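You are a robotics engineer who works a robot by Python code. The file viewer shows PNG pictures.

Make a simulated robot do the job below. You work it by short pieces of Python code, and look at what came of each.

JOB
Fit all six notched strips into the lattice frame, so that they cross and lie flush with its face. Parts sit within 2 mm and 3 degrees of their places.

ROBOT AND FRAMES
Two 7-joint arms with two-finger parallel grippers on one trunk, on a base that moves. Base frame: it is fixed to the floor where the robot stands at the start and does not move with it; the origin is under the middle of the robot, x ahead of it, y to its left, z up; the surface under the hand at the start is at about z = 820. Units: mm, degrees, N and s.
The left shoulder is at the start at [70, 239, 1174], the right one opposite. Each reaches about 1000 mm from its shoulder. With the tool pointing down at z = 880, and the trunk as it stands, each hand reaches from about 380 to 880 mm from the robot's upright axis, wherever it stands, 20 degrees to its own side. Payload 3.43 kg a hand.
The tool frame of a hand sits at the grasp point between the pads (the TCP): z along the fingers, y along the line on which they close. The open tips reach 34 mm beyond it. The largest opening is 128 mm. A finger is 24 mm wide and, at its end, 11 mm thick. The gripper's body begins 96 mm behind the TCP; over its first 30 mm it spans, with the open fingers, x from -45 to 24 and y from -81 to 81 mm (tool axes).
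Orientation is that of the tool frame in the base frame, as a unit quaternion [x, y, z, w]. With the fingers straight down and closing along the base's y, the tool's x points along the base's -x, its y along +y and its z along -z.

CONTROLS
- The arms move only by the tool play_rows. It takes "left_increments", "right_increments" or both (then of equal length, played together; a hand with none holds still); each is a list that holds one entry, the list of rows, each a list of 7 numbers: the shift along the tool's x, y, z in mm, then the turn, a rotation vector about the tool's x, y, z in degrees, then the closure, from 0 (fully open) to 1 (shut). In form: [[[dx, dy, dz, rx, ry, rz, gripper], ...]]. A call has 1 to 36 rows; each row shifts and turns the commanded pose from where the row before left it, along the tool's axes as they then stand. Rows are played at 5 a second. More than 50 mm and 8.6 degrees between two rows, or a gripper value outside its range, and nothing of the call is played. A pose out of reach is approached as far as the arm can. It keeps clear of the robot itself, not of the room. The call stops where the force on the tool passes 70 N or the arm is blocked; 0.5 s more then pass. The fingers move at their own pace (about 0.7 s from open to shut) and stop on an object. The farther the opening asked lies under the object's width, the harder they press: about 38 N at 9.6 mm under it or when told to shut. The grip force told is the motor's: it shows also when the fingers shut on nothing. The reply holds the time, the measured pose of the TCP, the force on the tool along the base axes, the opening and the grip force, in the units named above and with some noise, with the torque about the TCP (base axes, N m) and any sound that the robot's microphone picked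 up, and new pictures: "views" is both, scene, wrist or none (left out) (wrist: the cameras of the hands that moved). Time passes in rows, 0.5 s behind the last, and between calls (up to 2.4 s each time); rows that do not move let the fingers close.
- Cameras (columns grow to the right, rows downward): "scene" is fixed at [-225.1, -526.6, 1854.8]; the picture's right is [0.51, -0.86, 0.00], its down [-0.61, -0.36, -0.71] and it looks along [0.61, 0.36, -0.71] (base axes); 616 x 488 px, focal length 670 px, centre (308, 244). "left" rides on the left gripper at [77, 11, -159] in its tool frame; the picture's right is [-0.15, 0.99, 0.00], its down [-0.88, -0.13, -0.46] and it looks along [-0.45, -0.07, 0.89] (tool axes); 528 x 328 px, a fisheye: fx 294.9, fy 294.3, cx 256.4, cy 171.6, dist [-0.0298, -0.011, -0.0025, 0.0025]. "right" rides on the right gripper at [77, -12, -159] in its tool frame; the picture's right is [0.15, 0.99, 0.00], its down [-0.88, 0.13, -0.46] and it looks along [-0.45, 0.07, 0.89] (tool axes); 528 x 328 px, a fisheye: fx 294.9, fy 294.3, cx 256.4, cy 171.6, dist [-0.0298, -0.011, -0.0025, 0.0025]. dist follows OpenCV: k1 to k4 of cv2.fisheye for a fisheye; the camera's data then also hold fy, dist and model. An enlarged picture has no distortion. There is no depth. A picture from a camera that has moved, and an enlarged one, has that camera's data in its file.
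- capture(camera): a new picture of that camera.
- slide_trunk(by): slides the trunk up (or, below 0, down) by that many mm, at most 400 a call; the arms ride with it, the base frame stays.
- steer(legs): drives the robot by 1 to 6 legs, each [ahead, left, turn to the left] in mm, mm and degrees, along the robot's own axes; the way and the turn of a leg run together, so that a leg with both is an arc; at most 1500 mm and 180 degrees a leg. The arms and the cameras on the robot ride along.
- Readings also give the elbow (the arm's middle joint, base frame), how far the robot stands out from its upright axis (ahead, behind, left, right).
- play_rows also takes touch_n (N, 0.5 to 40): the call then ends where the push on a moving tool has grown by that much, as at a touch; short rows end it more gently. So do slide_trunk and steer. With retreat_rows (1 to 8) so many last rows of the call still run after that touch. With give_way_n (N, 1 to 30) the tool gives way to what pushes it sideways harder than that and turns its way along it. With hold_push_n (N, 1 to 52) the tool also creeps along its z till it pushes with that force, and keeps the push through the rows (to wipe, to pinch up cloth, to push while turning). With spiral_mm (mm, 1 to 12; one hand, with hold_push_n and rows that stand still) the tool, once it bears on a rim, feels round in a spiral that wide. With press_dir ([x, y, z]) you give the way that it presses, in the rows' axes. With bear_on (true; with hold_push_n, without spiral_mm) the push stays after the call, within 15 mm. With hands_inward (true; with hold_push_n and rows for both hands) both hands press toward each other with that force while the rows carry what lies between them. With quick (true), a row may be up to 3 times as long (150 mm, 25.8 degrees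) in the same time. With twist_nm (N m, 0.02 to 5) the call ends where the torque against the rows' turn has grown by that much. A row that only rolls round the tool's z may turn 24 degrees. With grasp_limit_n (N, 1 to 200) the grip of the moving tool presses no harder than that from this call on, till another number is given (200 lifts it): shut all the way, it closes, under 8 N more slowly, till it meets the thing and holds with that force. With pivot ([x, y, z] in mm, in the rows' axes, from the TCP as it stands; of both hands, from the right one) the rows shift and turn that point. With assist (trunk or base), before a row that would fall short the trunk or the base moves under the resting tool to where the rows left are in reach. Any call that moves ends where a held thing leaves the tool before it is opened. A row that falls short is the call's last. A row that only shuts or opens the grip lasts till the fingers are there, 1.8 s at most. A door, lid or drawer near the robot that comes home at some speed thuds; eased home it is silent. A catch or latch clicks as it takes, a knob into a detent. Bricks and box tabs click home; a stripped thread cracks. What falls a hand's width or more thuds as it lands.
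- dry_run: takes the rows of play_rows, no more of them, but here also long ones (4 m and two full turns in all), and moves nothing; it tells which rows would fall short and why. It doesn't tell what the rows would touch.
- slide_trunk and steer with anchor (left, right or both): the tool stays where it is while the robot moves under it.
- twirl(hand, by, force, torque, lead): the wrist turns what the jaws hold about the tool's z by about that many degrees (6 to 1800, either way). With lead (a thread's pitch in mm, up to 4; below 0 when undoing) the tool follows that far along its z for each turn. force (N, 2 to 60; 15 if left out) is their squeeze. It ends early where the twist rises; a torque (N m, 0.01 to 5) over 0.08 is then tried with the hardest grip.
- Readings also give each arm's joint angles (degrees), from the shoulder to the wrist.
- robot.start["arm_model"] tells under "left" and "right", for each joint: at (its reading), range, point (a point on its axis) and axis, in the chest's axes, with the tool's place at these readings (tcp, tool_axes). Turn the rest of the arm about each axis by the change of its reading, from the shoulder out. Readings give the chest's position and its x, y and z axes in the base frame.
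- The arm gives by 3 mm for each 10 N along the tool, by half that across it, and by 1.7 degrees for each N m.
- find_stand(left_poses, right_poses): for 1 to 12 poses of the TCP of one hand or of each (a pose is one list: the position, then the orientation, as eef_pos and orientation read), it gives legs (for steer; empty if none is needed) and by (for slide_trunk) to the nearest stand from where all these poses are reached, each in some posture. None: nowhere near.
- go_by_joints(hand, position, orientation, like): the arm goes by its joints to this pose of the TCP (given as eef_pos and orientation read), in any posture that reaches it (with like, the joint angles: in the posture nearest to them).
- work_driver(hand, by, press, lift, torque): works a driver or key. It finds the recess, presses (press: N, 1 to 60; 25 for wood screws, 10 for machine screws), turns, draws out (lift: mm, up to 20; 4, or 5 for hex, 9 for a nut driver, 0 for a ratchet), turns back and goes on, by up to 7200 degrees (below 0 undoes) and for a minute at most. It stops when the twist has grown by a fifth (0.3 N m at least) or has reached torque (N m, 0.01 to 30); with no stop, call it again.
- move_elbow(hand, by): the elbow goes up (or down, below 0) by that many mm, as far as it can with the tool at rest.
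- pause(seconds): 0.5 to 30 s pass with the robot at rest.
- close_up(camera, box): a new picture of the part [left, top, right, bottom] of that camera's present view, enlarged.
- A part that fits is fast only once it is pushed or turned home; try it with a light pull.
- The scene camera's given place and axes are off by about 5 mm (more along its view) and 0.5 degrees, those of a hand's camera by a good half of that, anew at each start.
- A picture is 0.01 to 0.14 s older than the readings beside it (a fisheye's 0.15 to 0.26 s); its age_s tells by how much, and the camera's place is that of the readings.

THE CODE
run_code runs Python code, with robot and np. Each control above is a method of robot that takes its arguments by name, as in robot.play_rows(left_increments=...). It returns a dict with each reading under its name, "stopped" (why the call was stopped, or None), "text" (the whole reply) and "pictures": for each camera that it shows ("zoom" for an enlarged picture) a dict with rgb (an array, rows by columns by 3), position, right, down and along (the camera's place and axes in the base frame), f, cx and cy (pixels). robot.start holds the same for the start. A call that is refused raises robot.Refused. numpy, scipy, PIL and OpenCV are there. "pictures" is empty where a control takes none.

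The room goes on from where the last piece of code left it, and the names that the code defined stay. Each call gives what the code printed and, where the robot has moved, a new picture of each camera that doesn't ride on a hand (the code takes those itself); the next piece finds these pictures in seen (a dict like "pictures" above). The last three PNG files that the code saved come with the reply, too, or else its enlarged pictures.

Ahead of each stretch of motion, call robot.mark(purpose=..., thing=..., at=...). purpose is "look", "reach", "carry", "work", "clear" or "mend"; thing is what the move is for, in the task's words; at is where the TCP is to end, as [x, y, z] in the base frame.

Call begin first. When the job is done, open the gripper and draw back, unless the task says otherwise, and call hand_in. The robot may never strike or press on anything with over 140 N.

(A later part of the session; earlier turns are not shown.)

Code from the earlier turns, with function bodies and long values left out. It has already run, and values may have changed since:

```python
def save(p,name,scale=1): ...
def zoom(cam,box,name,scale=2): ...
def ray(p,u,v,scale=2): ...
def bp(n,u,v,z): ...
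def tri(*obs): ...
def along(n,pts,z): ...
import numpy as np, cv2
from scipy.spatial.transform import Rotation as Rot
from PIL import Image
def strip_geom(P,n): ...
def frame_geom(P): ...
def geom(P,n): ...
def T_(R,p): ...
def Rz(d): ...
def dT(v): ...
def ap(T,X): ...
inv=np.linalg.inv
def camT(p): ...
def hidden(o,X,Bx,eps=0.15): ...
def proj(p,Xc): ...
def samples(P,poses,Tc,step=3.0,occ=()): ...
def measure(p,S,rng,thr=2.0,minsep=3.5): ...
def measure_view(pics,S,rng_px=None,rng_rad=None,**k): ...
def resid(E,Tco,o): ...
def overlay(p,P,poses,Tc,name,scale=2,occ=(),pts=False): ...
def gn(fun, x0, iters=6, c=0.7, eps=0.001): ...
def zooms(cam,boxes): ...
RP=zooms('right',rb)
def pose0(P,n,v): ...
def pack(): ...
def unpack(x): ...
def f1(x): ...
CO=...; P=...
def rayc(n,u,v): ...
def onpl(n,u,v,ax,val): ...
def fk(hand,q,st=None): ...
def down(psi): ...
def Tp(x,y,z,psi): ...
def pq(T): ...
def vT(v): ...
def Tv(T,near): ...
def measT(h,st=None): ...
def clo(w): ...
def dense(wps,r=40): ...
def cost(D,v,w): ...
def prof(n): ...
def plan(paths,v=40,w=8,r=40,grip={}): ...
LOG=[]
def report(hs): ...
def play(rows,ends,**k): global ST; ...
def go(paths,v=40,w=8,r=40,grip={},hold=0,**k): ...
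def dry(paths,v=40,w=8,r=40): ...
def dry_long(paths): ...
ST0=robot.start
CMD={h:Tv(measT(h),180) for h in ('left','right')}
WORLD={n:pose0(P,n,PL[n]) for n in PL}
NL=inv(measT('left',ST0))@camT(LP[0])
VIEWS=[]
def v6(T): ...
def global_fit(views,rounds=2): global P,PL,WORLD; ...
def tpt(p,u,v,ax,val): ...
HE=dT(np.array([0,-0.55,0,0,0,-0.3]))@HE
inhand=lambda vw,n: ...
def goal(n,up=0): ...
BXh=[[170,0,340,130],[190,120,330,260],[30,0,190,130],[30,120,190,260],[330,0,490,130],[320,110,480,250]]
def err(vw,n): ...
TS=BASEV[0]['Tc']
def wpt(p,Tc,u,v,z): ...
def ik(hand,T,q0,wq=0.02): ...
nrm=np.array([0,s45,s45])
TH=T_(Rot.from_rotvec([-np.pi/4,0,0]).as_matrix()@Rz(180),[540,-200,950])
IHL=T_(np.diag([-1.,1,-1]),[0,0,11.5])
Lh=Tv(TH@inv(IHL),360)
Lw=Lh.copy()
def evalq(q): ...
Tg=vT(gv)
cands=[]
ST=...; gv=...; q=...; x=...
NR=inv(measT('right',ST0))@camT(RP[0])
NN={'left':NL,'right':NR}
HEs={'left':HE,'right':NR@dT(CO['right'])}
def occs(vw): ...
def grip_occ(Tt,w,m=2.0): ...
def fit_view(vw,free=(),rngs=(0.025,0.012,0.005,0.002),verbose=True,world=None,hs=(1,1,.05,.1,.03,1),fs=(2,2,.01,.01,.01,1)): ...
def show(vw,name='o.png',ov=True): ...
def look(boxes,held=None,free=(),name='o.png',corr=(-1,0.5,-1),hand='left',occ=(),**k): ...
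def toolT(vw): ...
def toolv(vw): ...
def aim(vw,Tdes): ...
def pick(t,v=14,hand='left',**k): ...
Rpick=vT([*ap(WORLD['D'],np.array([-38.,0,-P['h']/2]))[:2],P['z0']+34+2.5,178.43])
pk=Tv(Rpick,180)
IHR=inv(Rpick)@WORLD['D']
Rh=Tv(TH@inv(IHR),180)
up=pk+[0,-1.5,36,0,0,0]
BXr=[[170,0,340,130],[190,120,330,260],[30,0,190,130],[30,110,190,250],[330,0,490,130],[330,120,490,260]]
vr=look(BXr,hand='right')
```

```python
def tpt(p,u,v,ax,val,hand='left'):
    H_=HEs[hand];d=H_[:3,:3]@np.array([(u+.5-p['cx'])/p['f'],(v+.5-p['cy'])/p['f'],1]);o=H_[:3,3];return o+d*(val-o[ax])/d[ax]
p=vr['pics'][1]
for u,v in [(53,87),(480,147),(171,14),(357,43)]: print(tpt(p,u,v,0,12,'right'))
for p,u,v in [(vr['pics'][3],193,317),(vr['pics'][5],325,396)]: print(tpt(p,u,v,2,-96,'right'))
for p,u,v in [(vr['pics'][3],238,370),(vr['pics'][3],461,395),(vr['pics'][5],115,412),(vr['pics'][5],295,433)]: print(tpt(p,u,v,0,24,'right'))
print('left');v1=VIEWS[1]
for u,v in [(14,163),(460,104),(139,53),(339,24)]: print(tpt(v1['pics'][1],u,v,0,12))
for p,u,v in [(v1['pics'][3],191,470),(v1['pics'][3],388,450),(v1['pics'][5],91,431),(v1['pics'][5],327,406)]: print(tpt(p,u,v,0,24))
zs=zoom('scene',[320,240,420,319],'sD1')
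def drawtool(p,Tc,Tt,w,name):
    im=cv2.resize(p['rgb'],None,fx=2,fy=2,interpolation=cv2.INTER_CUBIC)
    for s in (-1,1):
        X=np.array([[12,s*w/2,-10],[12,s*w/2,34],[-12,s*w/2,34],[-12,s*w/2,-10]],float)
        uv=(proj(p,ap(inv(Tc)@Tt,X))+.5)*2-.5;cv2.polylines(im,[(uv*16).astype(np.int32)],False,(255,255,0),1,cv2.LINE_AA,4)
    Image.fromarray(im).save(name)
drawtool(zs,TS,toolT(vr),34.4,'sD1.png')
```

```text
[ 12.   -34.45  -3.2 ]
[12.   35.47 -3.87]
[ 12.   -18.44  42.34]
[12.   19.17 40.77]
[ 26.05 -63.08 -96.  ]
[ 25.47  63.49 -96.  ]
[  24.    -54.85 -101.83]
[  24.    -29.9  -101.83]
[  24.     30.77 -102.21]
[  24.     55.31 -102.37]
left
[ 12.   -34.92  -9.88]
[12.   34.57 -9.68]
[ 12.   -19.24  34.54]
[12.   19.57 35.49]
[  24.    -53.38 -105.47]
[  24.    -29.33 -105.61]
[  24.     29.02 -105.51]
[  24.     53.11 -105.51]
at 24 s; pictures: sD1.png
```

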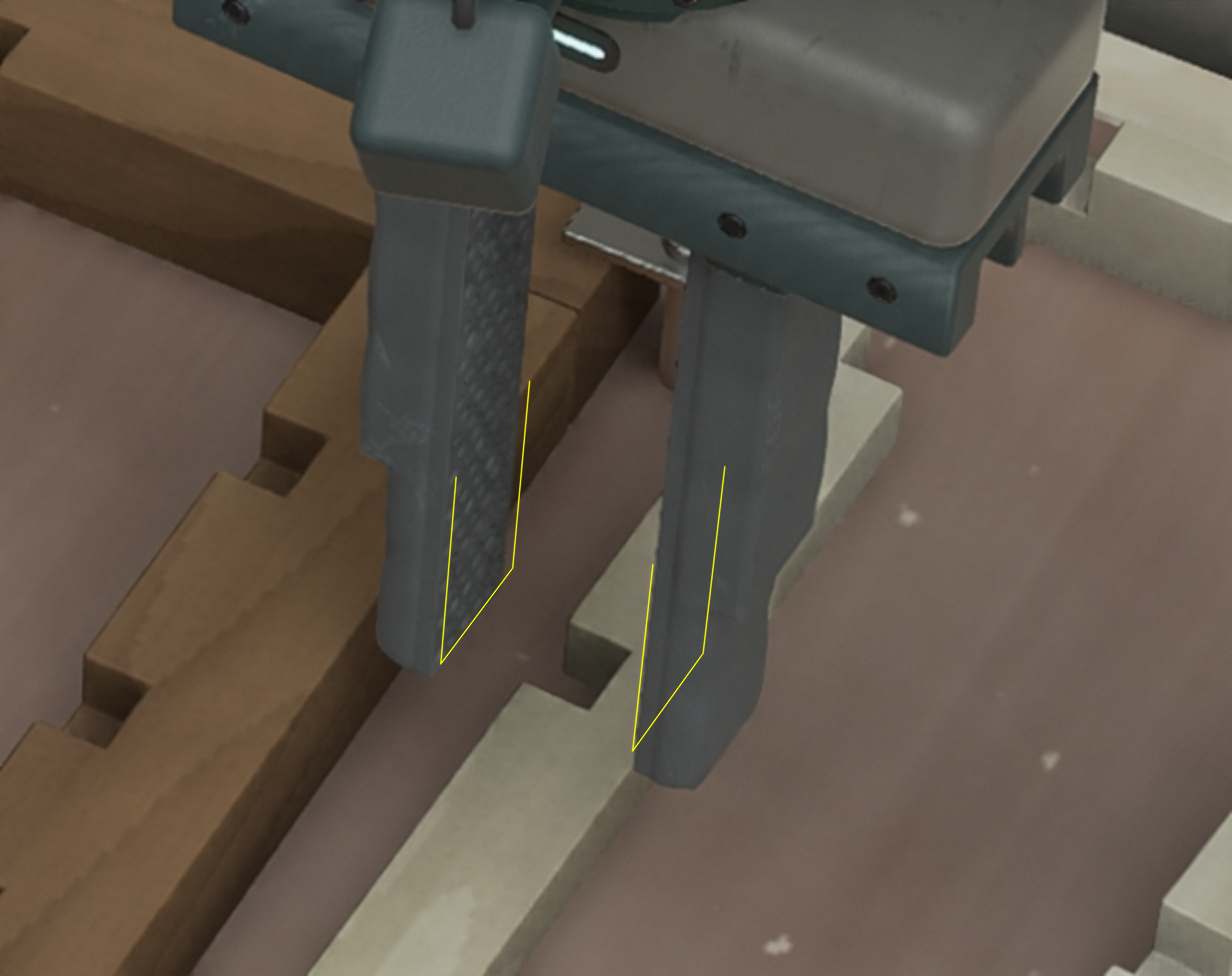

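```python
def triv(*obs):
    A=np.zeros((3,3));b=np.zeros(3);rs=[]
    for p,Tc,u,v in obs:
        d=Tc[:3,:3]@np.array([(u+.5-p['cx'])/p['f'],(v+.5-p['cy'])/p['f'],1]);d/=np.linalg.norm(d);o=Tc[:3,3];M=np.eye(3)-np.outer(d,d);A+=M;b+=M@o;rs.append((o,M))
    x=np.linalg.solve(A,b);return x,[round(float(np.linalg.norm(M@(x-o))),2) for o,M in rs]
for (a,b),(c_,d_) in [((438,668),(357,43)),((637,768),(171,14)),((362,453),(480,147))]:
    x,e=triv((zs,TS,a/2-.25,b/2-.25),(vr['pics'][1],vr['Tc'],c_,d_));print(x,e,ap(inv(toolT(vr)),x))
vl=look([[170,0,340,130],[190,120,330,260],[30,0,190,130],[30,120,190,260]],name='o.png',occ=[(toolT(vr),np.array([[[-50,-70,-300],[100,70,-90]],[[-14,-38,-96],[14,38,36]]],float))])
zl=zoom('scene',[240,140,340,219],'sL');drawtool(zl,TS,toolT(vl),38,'sL.png')
```

```text
[ 568.29 -181.19  859.93] [0.72, 0.72] [14.31 17.25 32.78]
[ 567.75 -217.07  857.21] [0.48, 0.48] [ 13.85 -18.62  35.66]
[ 569.7  -164.68  900.29] [0.68, 0.68] [13.49 33.61 -7.67]
fit fr:1914/0.26 D:516/0.32 E:108/0.24 A:51/0.45 B:347/0.17 C:179/0.18  sd [0.16 0.15 0.1  0.02 0.02 0.01] change []
tool by vision [ 540.31  -47.38 1099.62  359.93  -45.12    0.01] by readings [ 541.26  -48.09 1100.85  360.23  -44.99   -0.39] cmd [ 540.    -50.45 1099.55  360.    -45.     -0.  ]
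at 24 s; pictures: o.png, sL.png
```

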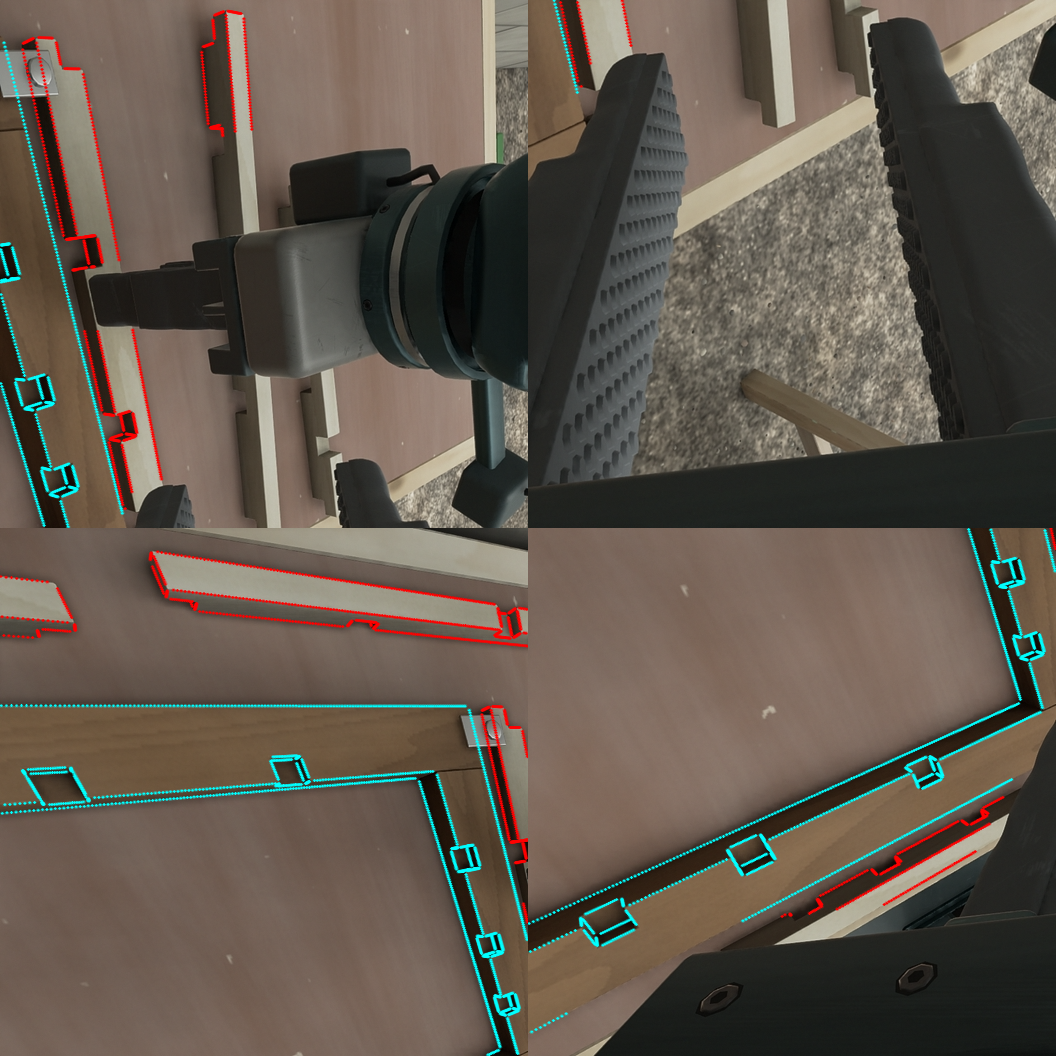

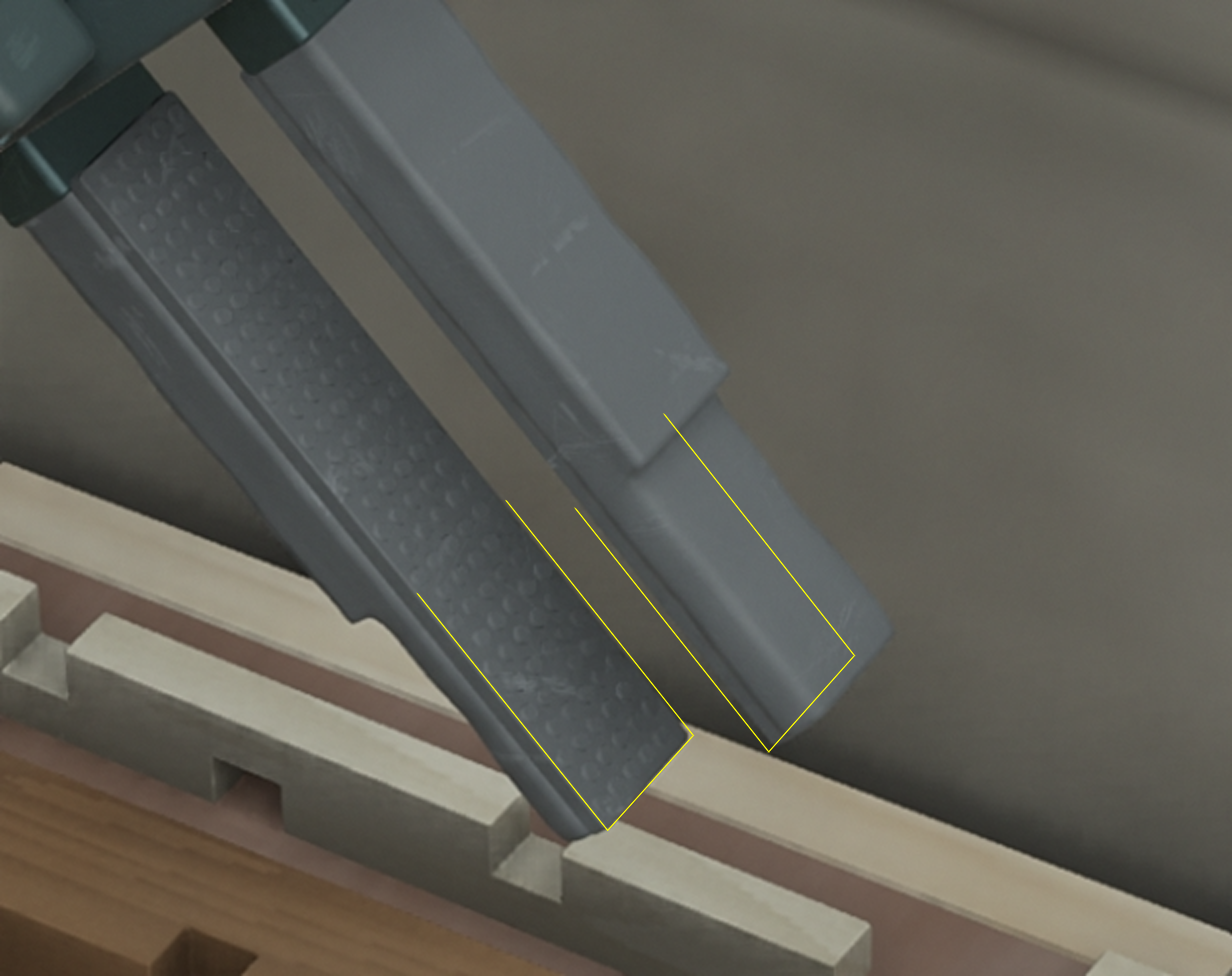

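```python
HEs['right']=dT(np.array([-2.2,-0.2,-0.8,0,0,0]))@HEs['right']
t=aim(vr,Rpick)
pick([t+[0,0,20,0,0,0],t],hand='right',v=10)
vr=look(BXr,hand='right',free=['D'],fs=(2,.02,2,.05,1,.02))
IHR=inv(toolT(vr))@vr['W']['D'];print(IHR)
```

```text
delta [  0.41   1.43 -35.85   0.03   0.25  -0.2 ]
right cmd [ 580.85 -197.06  856.24  178.46    0.25   -0.2 ] meas [ 582.1  -197.6   856.4   178.28   -0.     -0.11] F [0.5, 0.1, 0.4] M [-0.01, 0.02, 0.02] w 22.8 37.7 q [91.5, 13.4, -104.3, 94.8, -90.0, 75.9, -97.2]
t 26.7 stopped None chest [5.8, -205.7, 1172.5] ["right joints allow a turn about the tool's z of: [270.0, -70.0]"]
fit fr:691/0.49 D:117/0.16 E:459/0.26 F:385/0.24  sd [0.05 0.07 0.03 0.02 0.01 0.01 0.06 0.02 0.03 0.05 0.03 0.02] change [ 0.38 -0.   -0.54 -0.   -0.13 -0.  ]
tool by vision [ 580.81 -197.35  855.7   178.43   -0.14   -0.1 ] by readings [ 581.21 -195.82  857.08  178.36   -0.15   -0.07] cmd [ 580.85 -197.06  856.24  178.46    0.25   -0.2 ]
[[ 1.   -0.   -0.   38.82]
 [ 0.   -0.    1.   11.46]
 [-0.   -1.   -0.   29.23]
 [ 0.    0.    0.    1.  ]]
at 27 s; pictures: scene, o.png
```

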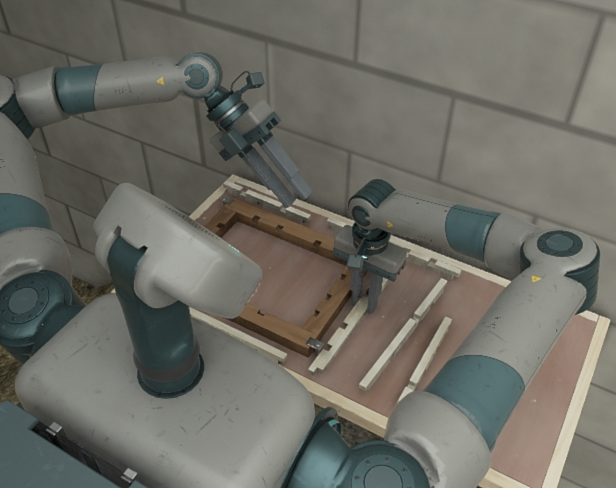

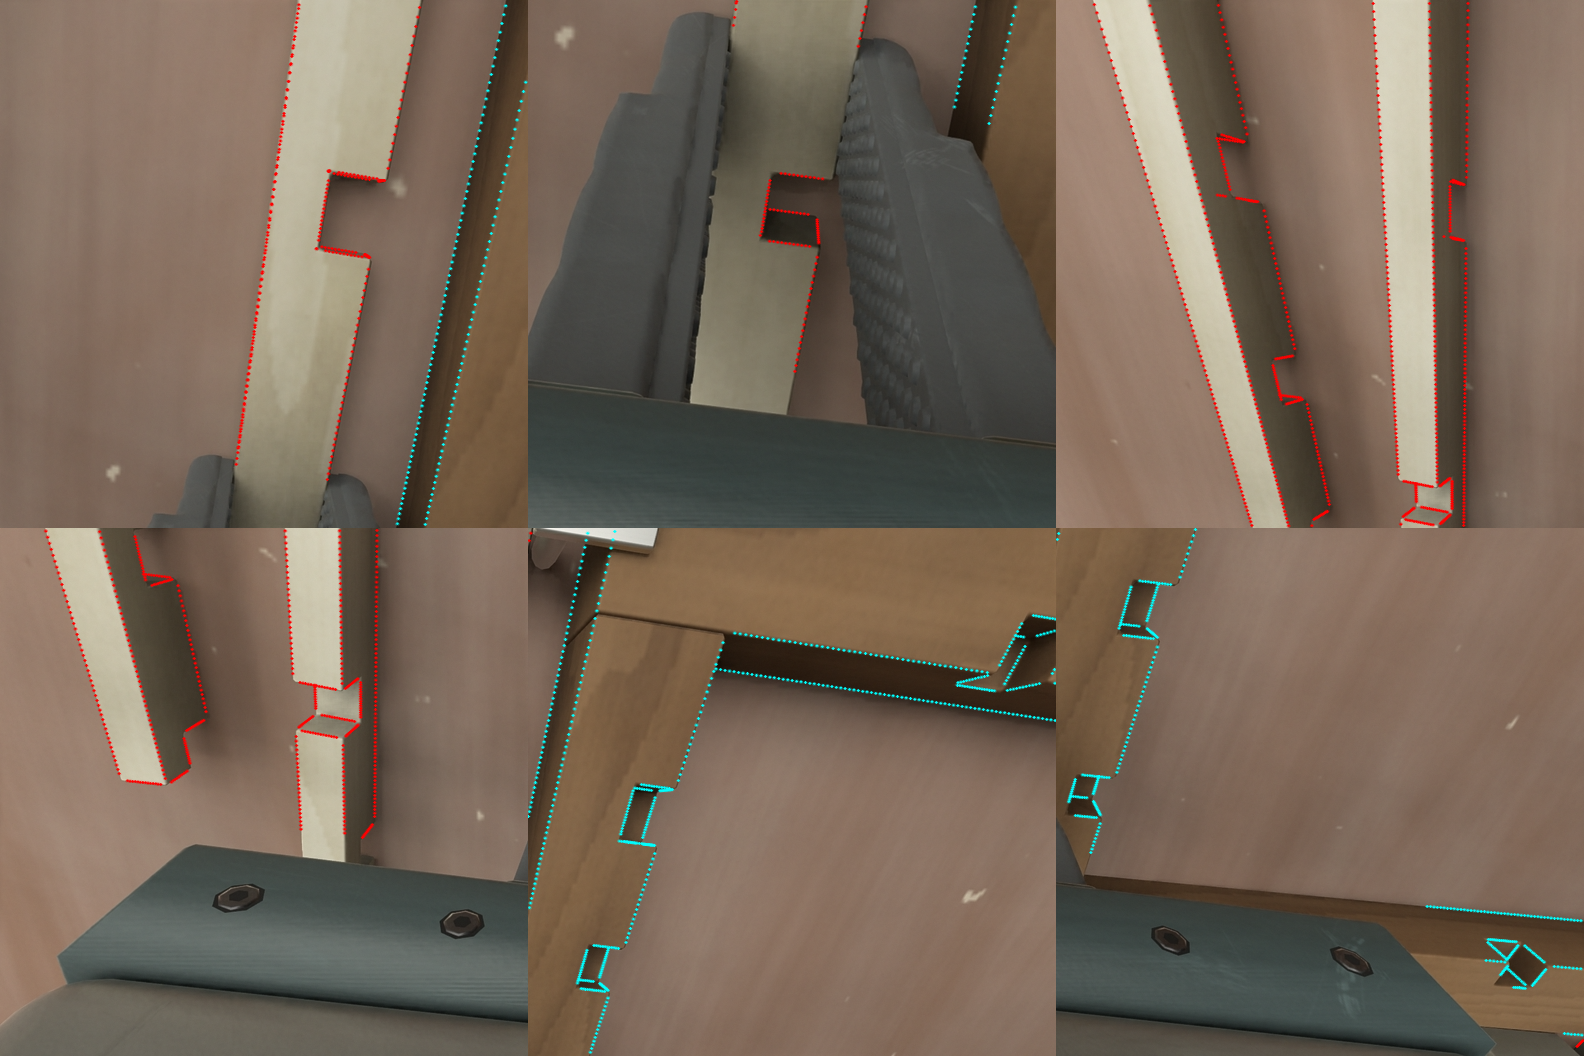

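```python
TH=T_(Rot.from_rotvec([-np.pi/4,0,0]).as_matrix()@Rz(180),[541,-215,905])
Rh=aim(vr,TH@inv(IHR))
robot.mark(purpose='mend',thing='fallen long strip: lift it and offer it to the left hand',at=[float(v) for v in Rh[:3]])
c=CMD['right'].copy()
go({'right':[c+[0,-13,11,0,0,0],c+[0,-22,30,0,0,0]]},v=10,r=8)
vr=look(BXr,hand='right',held={'D':IHR},hs=(1,1,1,1,1,1))
zs=zoom('scene',[290,250,460,385],'sD1');overlay(zs,P,{**WORLD,'D':toolT(vr)@IHR},TS,'sD1.png');
```

```text
delta [ -1.02 -46.37  62.04   1.66  45.    -0.  ]
right cmd [ 580.85 -219.06  886.24  178.46    0.25   -0.2 ] meas [ 581.1  -218.6   886.3   178.28   -0.     -0.11] F [-0.3, 0.4, -0.4] M [-0.02, -0.03, 0.02] w 22.8 37.9 q [94.0, 16.6, -102.9, 97.8, -88.1, 77.7, -97.8]
t 28.5 stopped None chest [5.8, -205.8, 1172.6] ["right joints allow a turn about the tool's z of: [270.0, -70.0]"]
fit fr:962/0.30 E:655/0.28 D:161/0.24 F:450/0.21 A:38/0.17  sd [0.05 0.08 0.03 0.02 0.01 0.01 0.23 0.33 0.07 0.56 0.03 0.29] change [ 1.15  2.49 -0.09 -1.06  0.03  0.39]
tool by vision [ 580.3  -218.09  884.59  178.43   -0.09   -0.21] by readings [ 582.04 -217.19  886.36  178.35   -0.02   -0.27] cmd [ 580.85 -219.06  886.24  178.46    0.25   -0.2 ]
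at 28 s; pictures: scene, o.png, sD1.png
```

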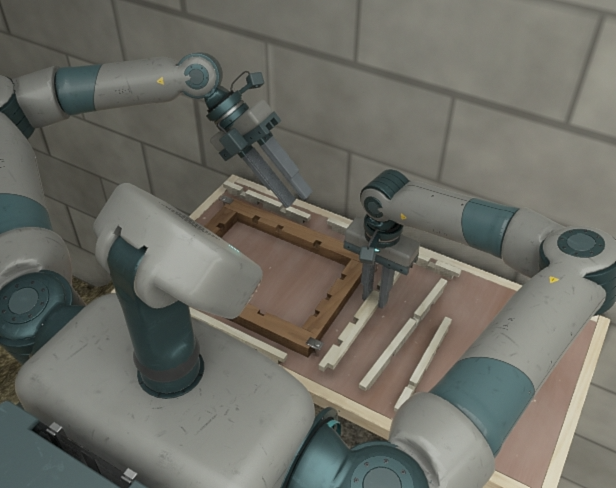

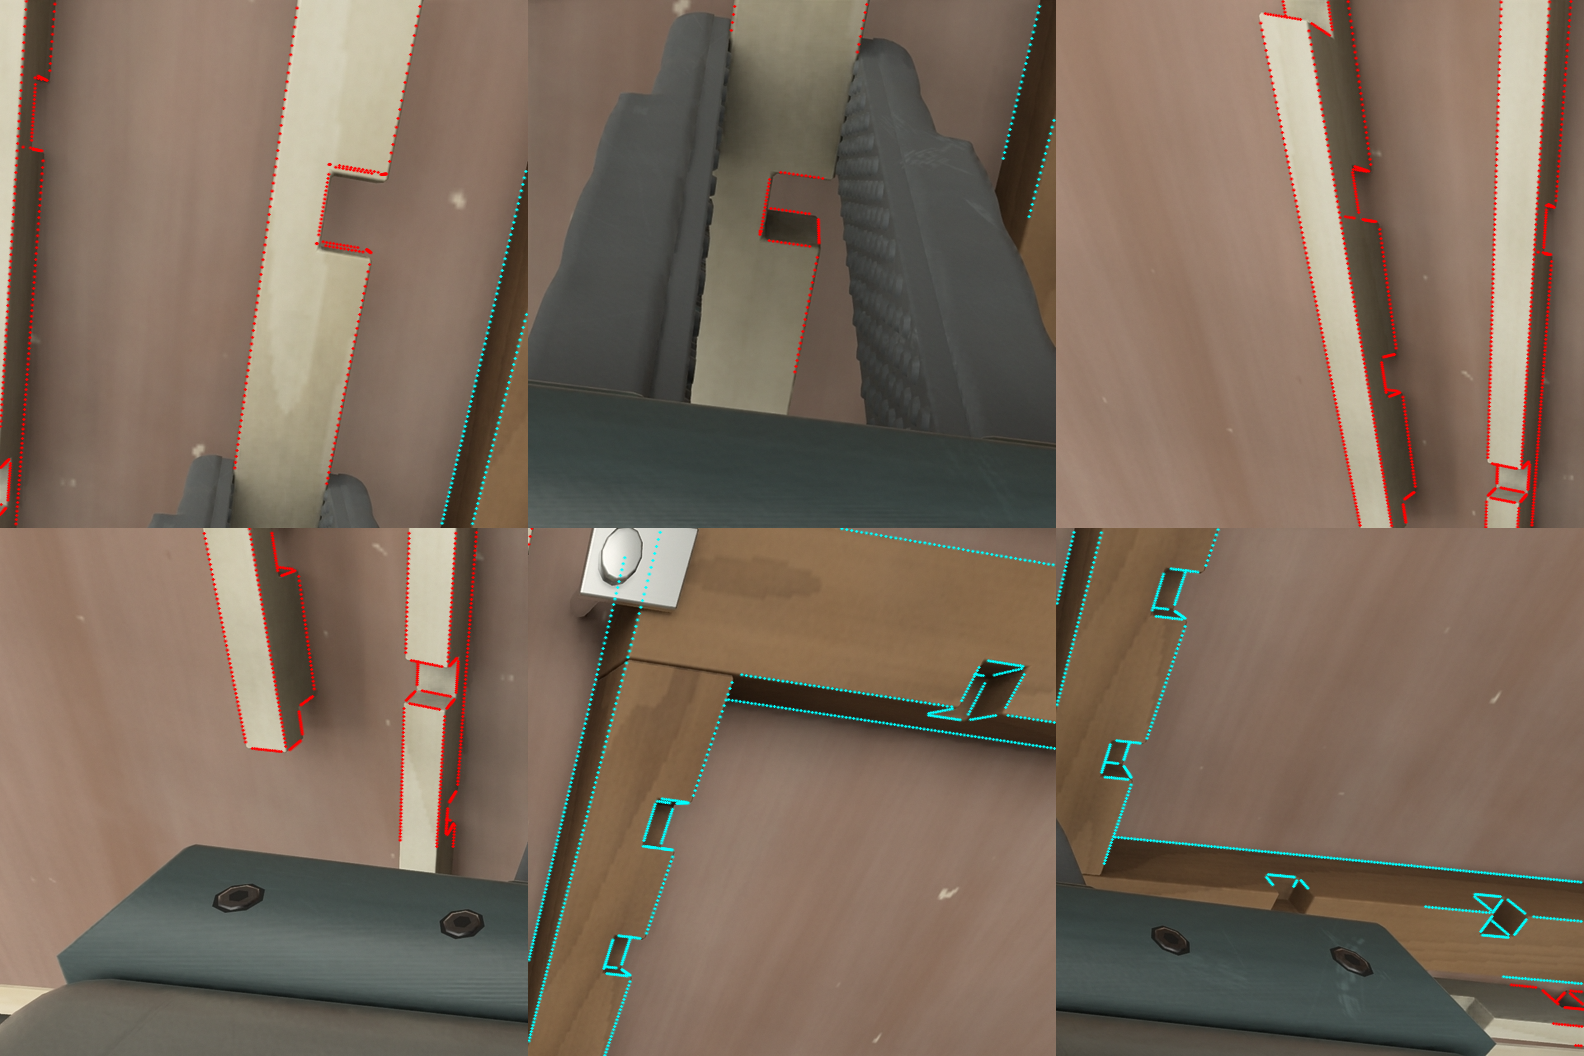

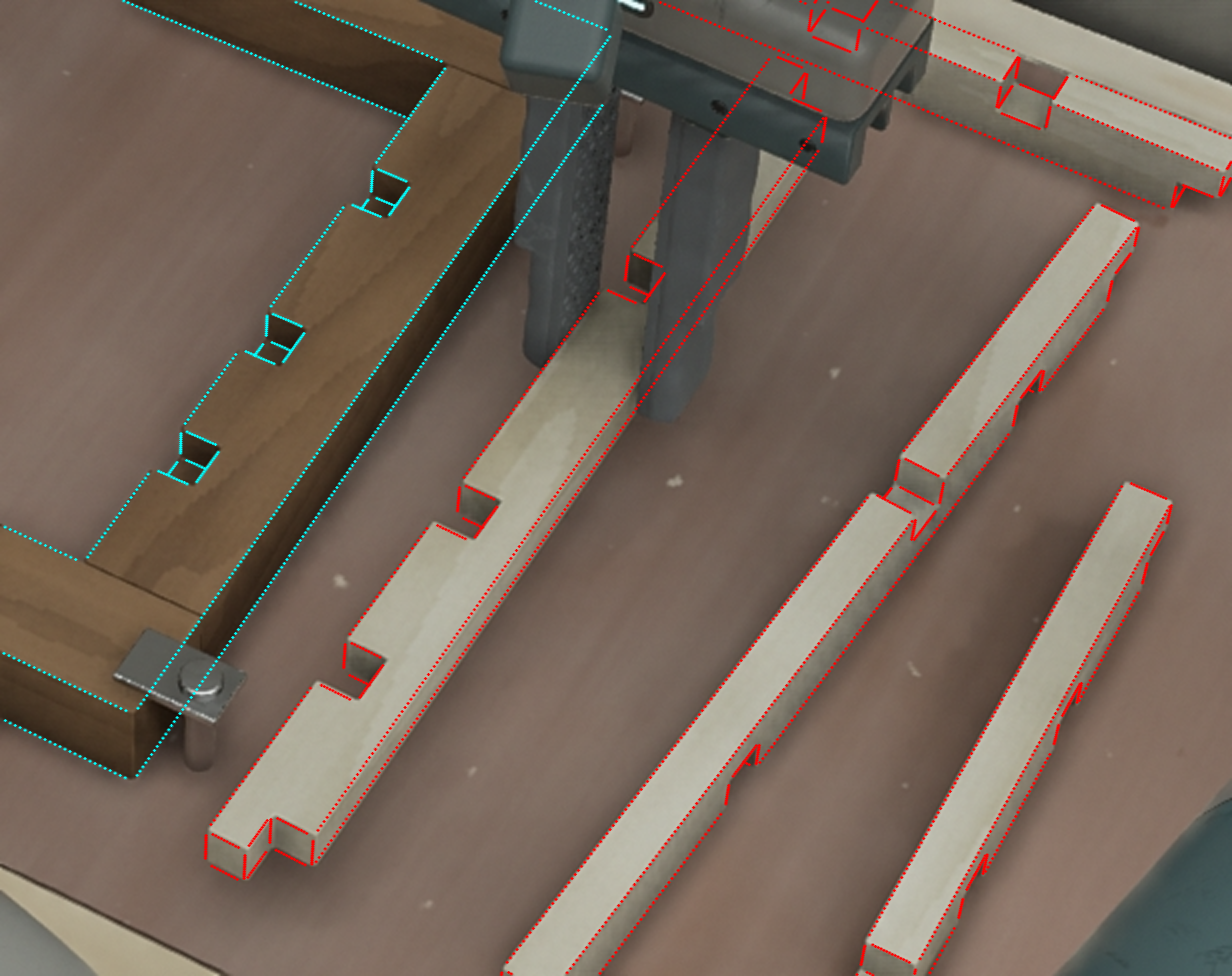

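```python
Lh=aim(vl,TH@inv(IHL));Lp=Lh.copy();Lp[:3]+=nrm*45
Lm=Lh.copy();Lm[:3]+=nrm*170
pa={'right':[Rh],'left':[Lm,Lp]}
rows,tr=plan(pa,v=30,w=6)
# clearance check between the hands along the path
def handpts(w):
    g=lambda a,b,c_:np.array(np.meshgrid(a,b,c_)).reshape(3,-1).T
    return np.vstack([g([-12,0,12],[-w/2-16,-w/2,w/2,w/2+16],np.linspace(-96,34,14)),g([-45,-20,0,24],np.linspace(-65,65,10),np.linspace(-170,-96,7)),g([-45,0,45],[-50,0,50],np.linspace(-280,-170,7))])
from scipy.spatial.distance import cdist
print([round(cdist(ap(vT(a),handpts(38)),ap(vT(b),handpts(23))).min()) for a,b in zip(tr['left'],tr['right'])])
dry({'right':[Rh],'left':[Lm,Lh]})
go(pa,v=30,w=6,hold=1)
bigocc=lambda T,w:[(T,np.array([[[-50,-70,-300],[110,70,-90]],[[-15,-w/2-19,-96],[15,w/2+19,37]]],float))]
vr=look(BXr,hand='right',held={'D':IHR},hs=(.3,.05,.3,.1,.2,.03),rngs=(0.025,0.012,0.005,0.002),occ=bigocc(vT(Lp),38),name='or.png')
WORLD['D']=toolT(vr)@IHR;print('D vs plan',v6(inv(TH)@WORLD['D']))
vl=look(BXh,occ=bigocc(toolT(vr),23),free=['D'],fs=(1,1,.05,.1,.03,1))
```

```text
delta [   0.69 -159.49 -186.48    0.07    0.12   -0.01]
[68, 64, 65, 60, 52, 55, 51, 28, 18, 15]
{'right': 9, 'left': 9} every row is in reach
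right cmd [ 579.83 -243.43  918.28  180.12   45.25   -0.2 ] meas [ 580.3  -242.8   919.4   179.88   45.39   -0.28] F [-0.5, 0.1, -0.2] M [0.0, -0.02, -0.01] w 22.8 37.7 q [77.4, 41.0, -86.1, 106.9, -77.7, 48.1, -123.5]
left cmd [ 540.69 -178.12  944.89  360.07  -44.88   -0.01] meas [ 540.4  -174.8   945.8   360.12  -45.18   -0.17] F [0.0, 0.2, 0.3] M [-0.01, 0.0, -0.01] w 38.0 0.2 q [92.0, 42.6, -102.5, 115.3, -74.0, 37.0, 62.0]
t 31.7 stopped None chest [4.3, -206.6, 1175.0] ["left joints allow a turn about the tool's z of: [230.0, -190.0]", "right joints allow a turn about the tool's z of: [360.0, -50.0]"]
fit fr:1206/0.32 D:117/0.16 A:316/0.22 B:14/0.24 E:453/0.17 F:88/0.10 C:359/0.20  sd [0.06 0.07 0.05 0.01 0.01 0.01 0.06 0.05 0.03 0.1  0.03 0.03] change [-0.06 -0.    0.4   0.01 -0.04  0.  ]
tool by vision [ 578.89 -244.29  918.54  180.06   45.29   -0.45] by readings [ 579.94 -241.94  918.29  180.1    45.38   -0.23] cmd [ 579.83 -243.43  918.28  180.12   45.25   -0.2 ]
D vs plan [ 0.76  0.85  0.31 -0.44  0.1  -0.31]
fit fr:662/0.34 D:163/0.65 E:212/0.14 F:115/0.25  sd [0.11 0.14 0.05 0.03 0.02 0.02 0.06 0.05 0.05 0.1  0.03 0.03] change [-0.04 -0.36 -0.01 -0.02  0.01 -0.12]
tool by vision [ 539.66 -175.43  944.9   359.88  -45.13    0.1 ] by readings [ 541.32 -175.39  945.49  360.27  -44.9    -0.26] cmd [ 540.69 -178.12  944.89  360.07  -44.88   -0.01]
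at 32 s; pictures: scene, or.png, o.png
```

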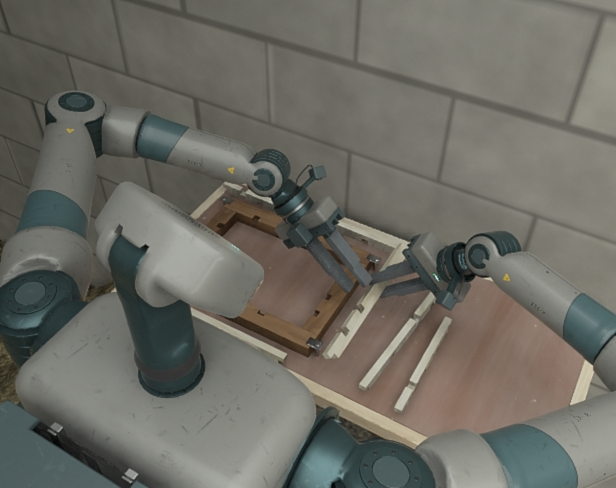

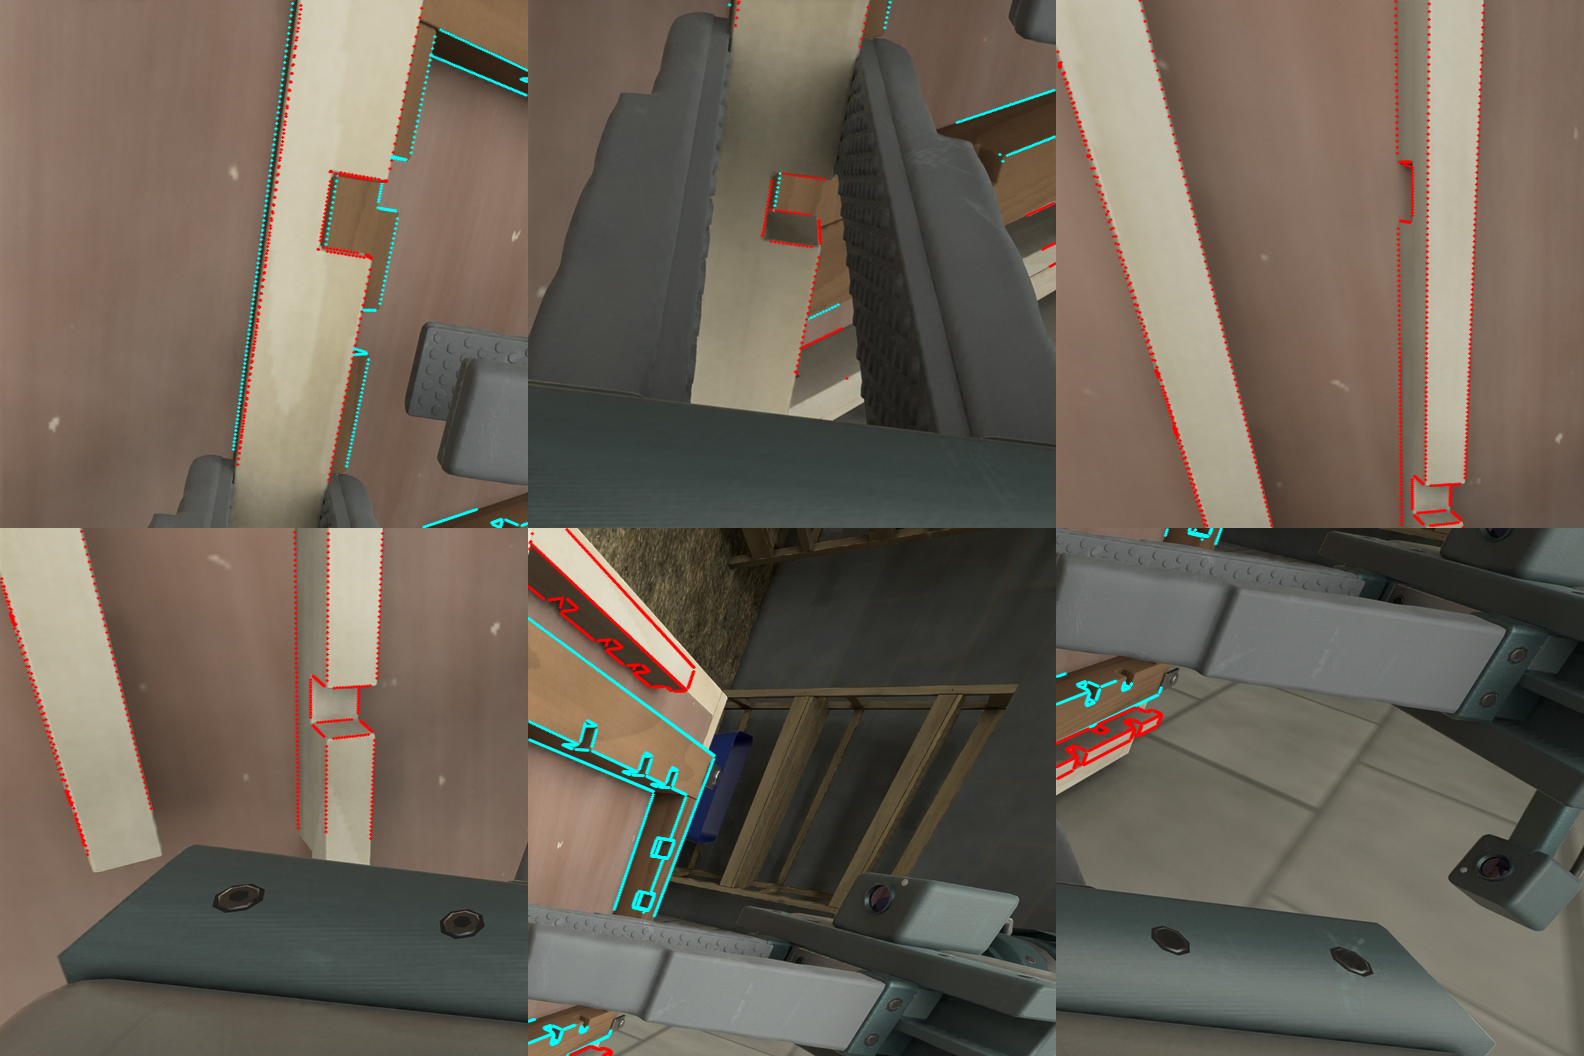

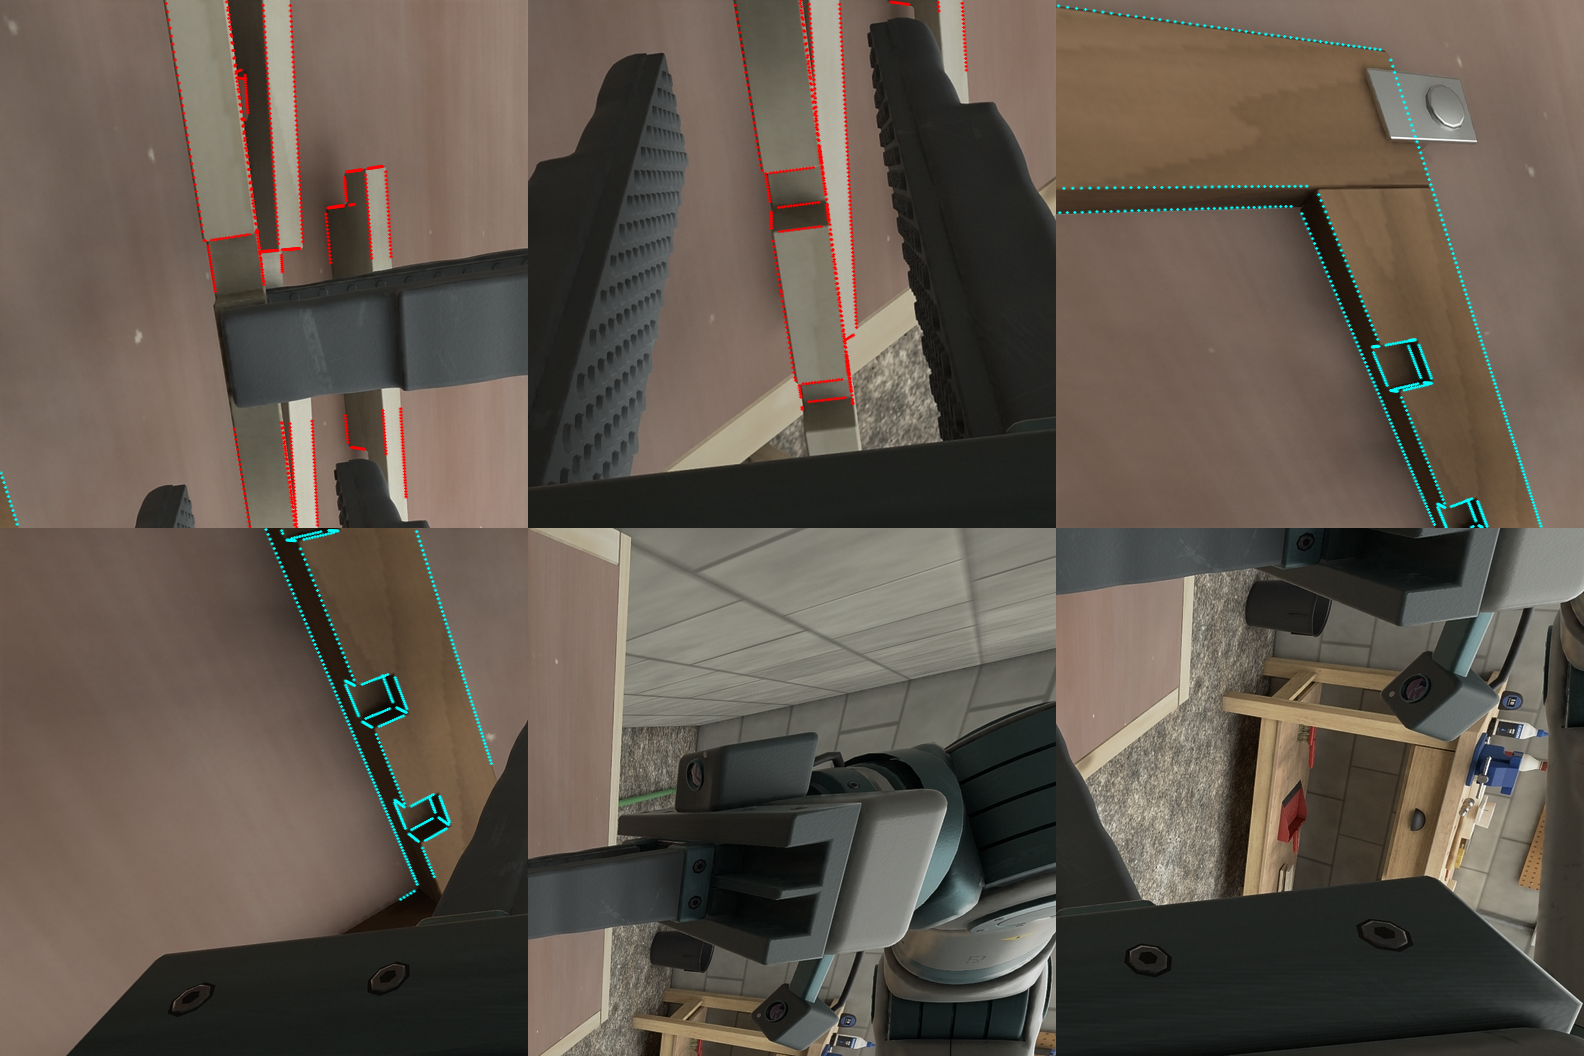

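```python
t=aim(vl,vl['W']['D']@inv(IHL))
robot.mark(purpose='mend',thing='long strip: left hand takes it over, upright in its fingers',at=[float(v) for v in t[:3]])
pick([t])
vr=look(BXr[:5],hand='right',held={'D':IHR},hs=(.3,.05,.3,.1,.2,.03),occ=bigocc(vT(t),14),name='or.png')
WORLD['D']=vr['Tc']@vr['held']['D']
vl=look(BXh[:4],occ=bigocc(toolT(vr),23),free=['D'],fs=(1,1,.05,.1,.03,1))
IH=inv(toolT(vl))@vl['W']['D'];print(v6(IH@T_(np.diag([-1.,1,-1]),[0,0,0])))
```

```text
delta [  0.6  -31.63 -31.14  -0.27   0.59  -0.22]
left cmd [ 541.29 -209.75  913.75  359.8   -44.29   -0.24] meas [ 542.7  -208.6   915.    360.    -44.16   -0.47] F [-0.8, 1.0, 0.1] M [-0.01, 0.08, 0.03] w 13.2 38.1 q [90.4, 37.5, -105.0, 113.5, -80.3, 33.8, 67.2]
t 33.8 stopped None chest [4.3, -206.8, 1175.0] ["left joints allow a turn about the tool's z of: [240.0, -200.0]"]
fit fr:983/0.34 D:83/0.16 A:3/0.41 B:14/0.22 E:445/0.18 F:90/0.11 C:348/0.16  sd [0.07 0.08 0.05 0.01 0.01 0.01 0.07 0.05 0.03 0.1  0.03 0.03] change [ 0.01 -0.    0.42  0.01 -0.07  0.  ]
tool by vision [ 578.86 -242.98  918.53  180.12   45.27   -0.42] by readings [ 579.6  -242.22  918.79  180.17   45.42   -0.26] cmd [ 579.83 -243.43  918.28  180.12   45.25   -0.2 ]
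fit D:103/0.28 E:112/0.26 F:278/0.15 fr:487/0.36  sd [0.12 0.09 0.05 0.02 0.02 0.02 0.08 0.06 0.05 0.09 0.03 0.03] change [-0.33 -0.05 -0.02 -0.03  0.01  0.05]
tool by vision [ 540.92 -207.16  912.76  359.77  -44.25   -0.28] by readings [ 542.97 -206.62  913.52  360.13  -44.04   -0.66] cmd [ 541.29 -209.75  913.75  359.8   -44.29   -0.24]
[-0.47  0.06  9.43 -0.31 -0.16 -0.09]
at 34 s; pictures: scene, or.png, o.png
```

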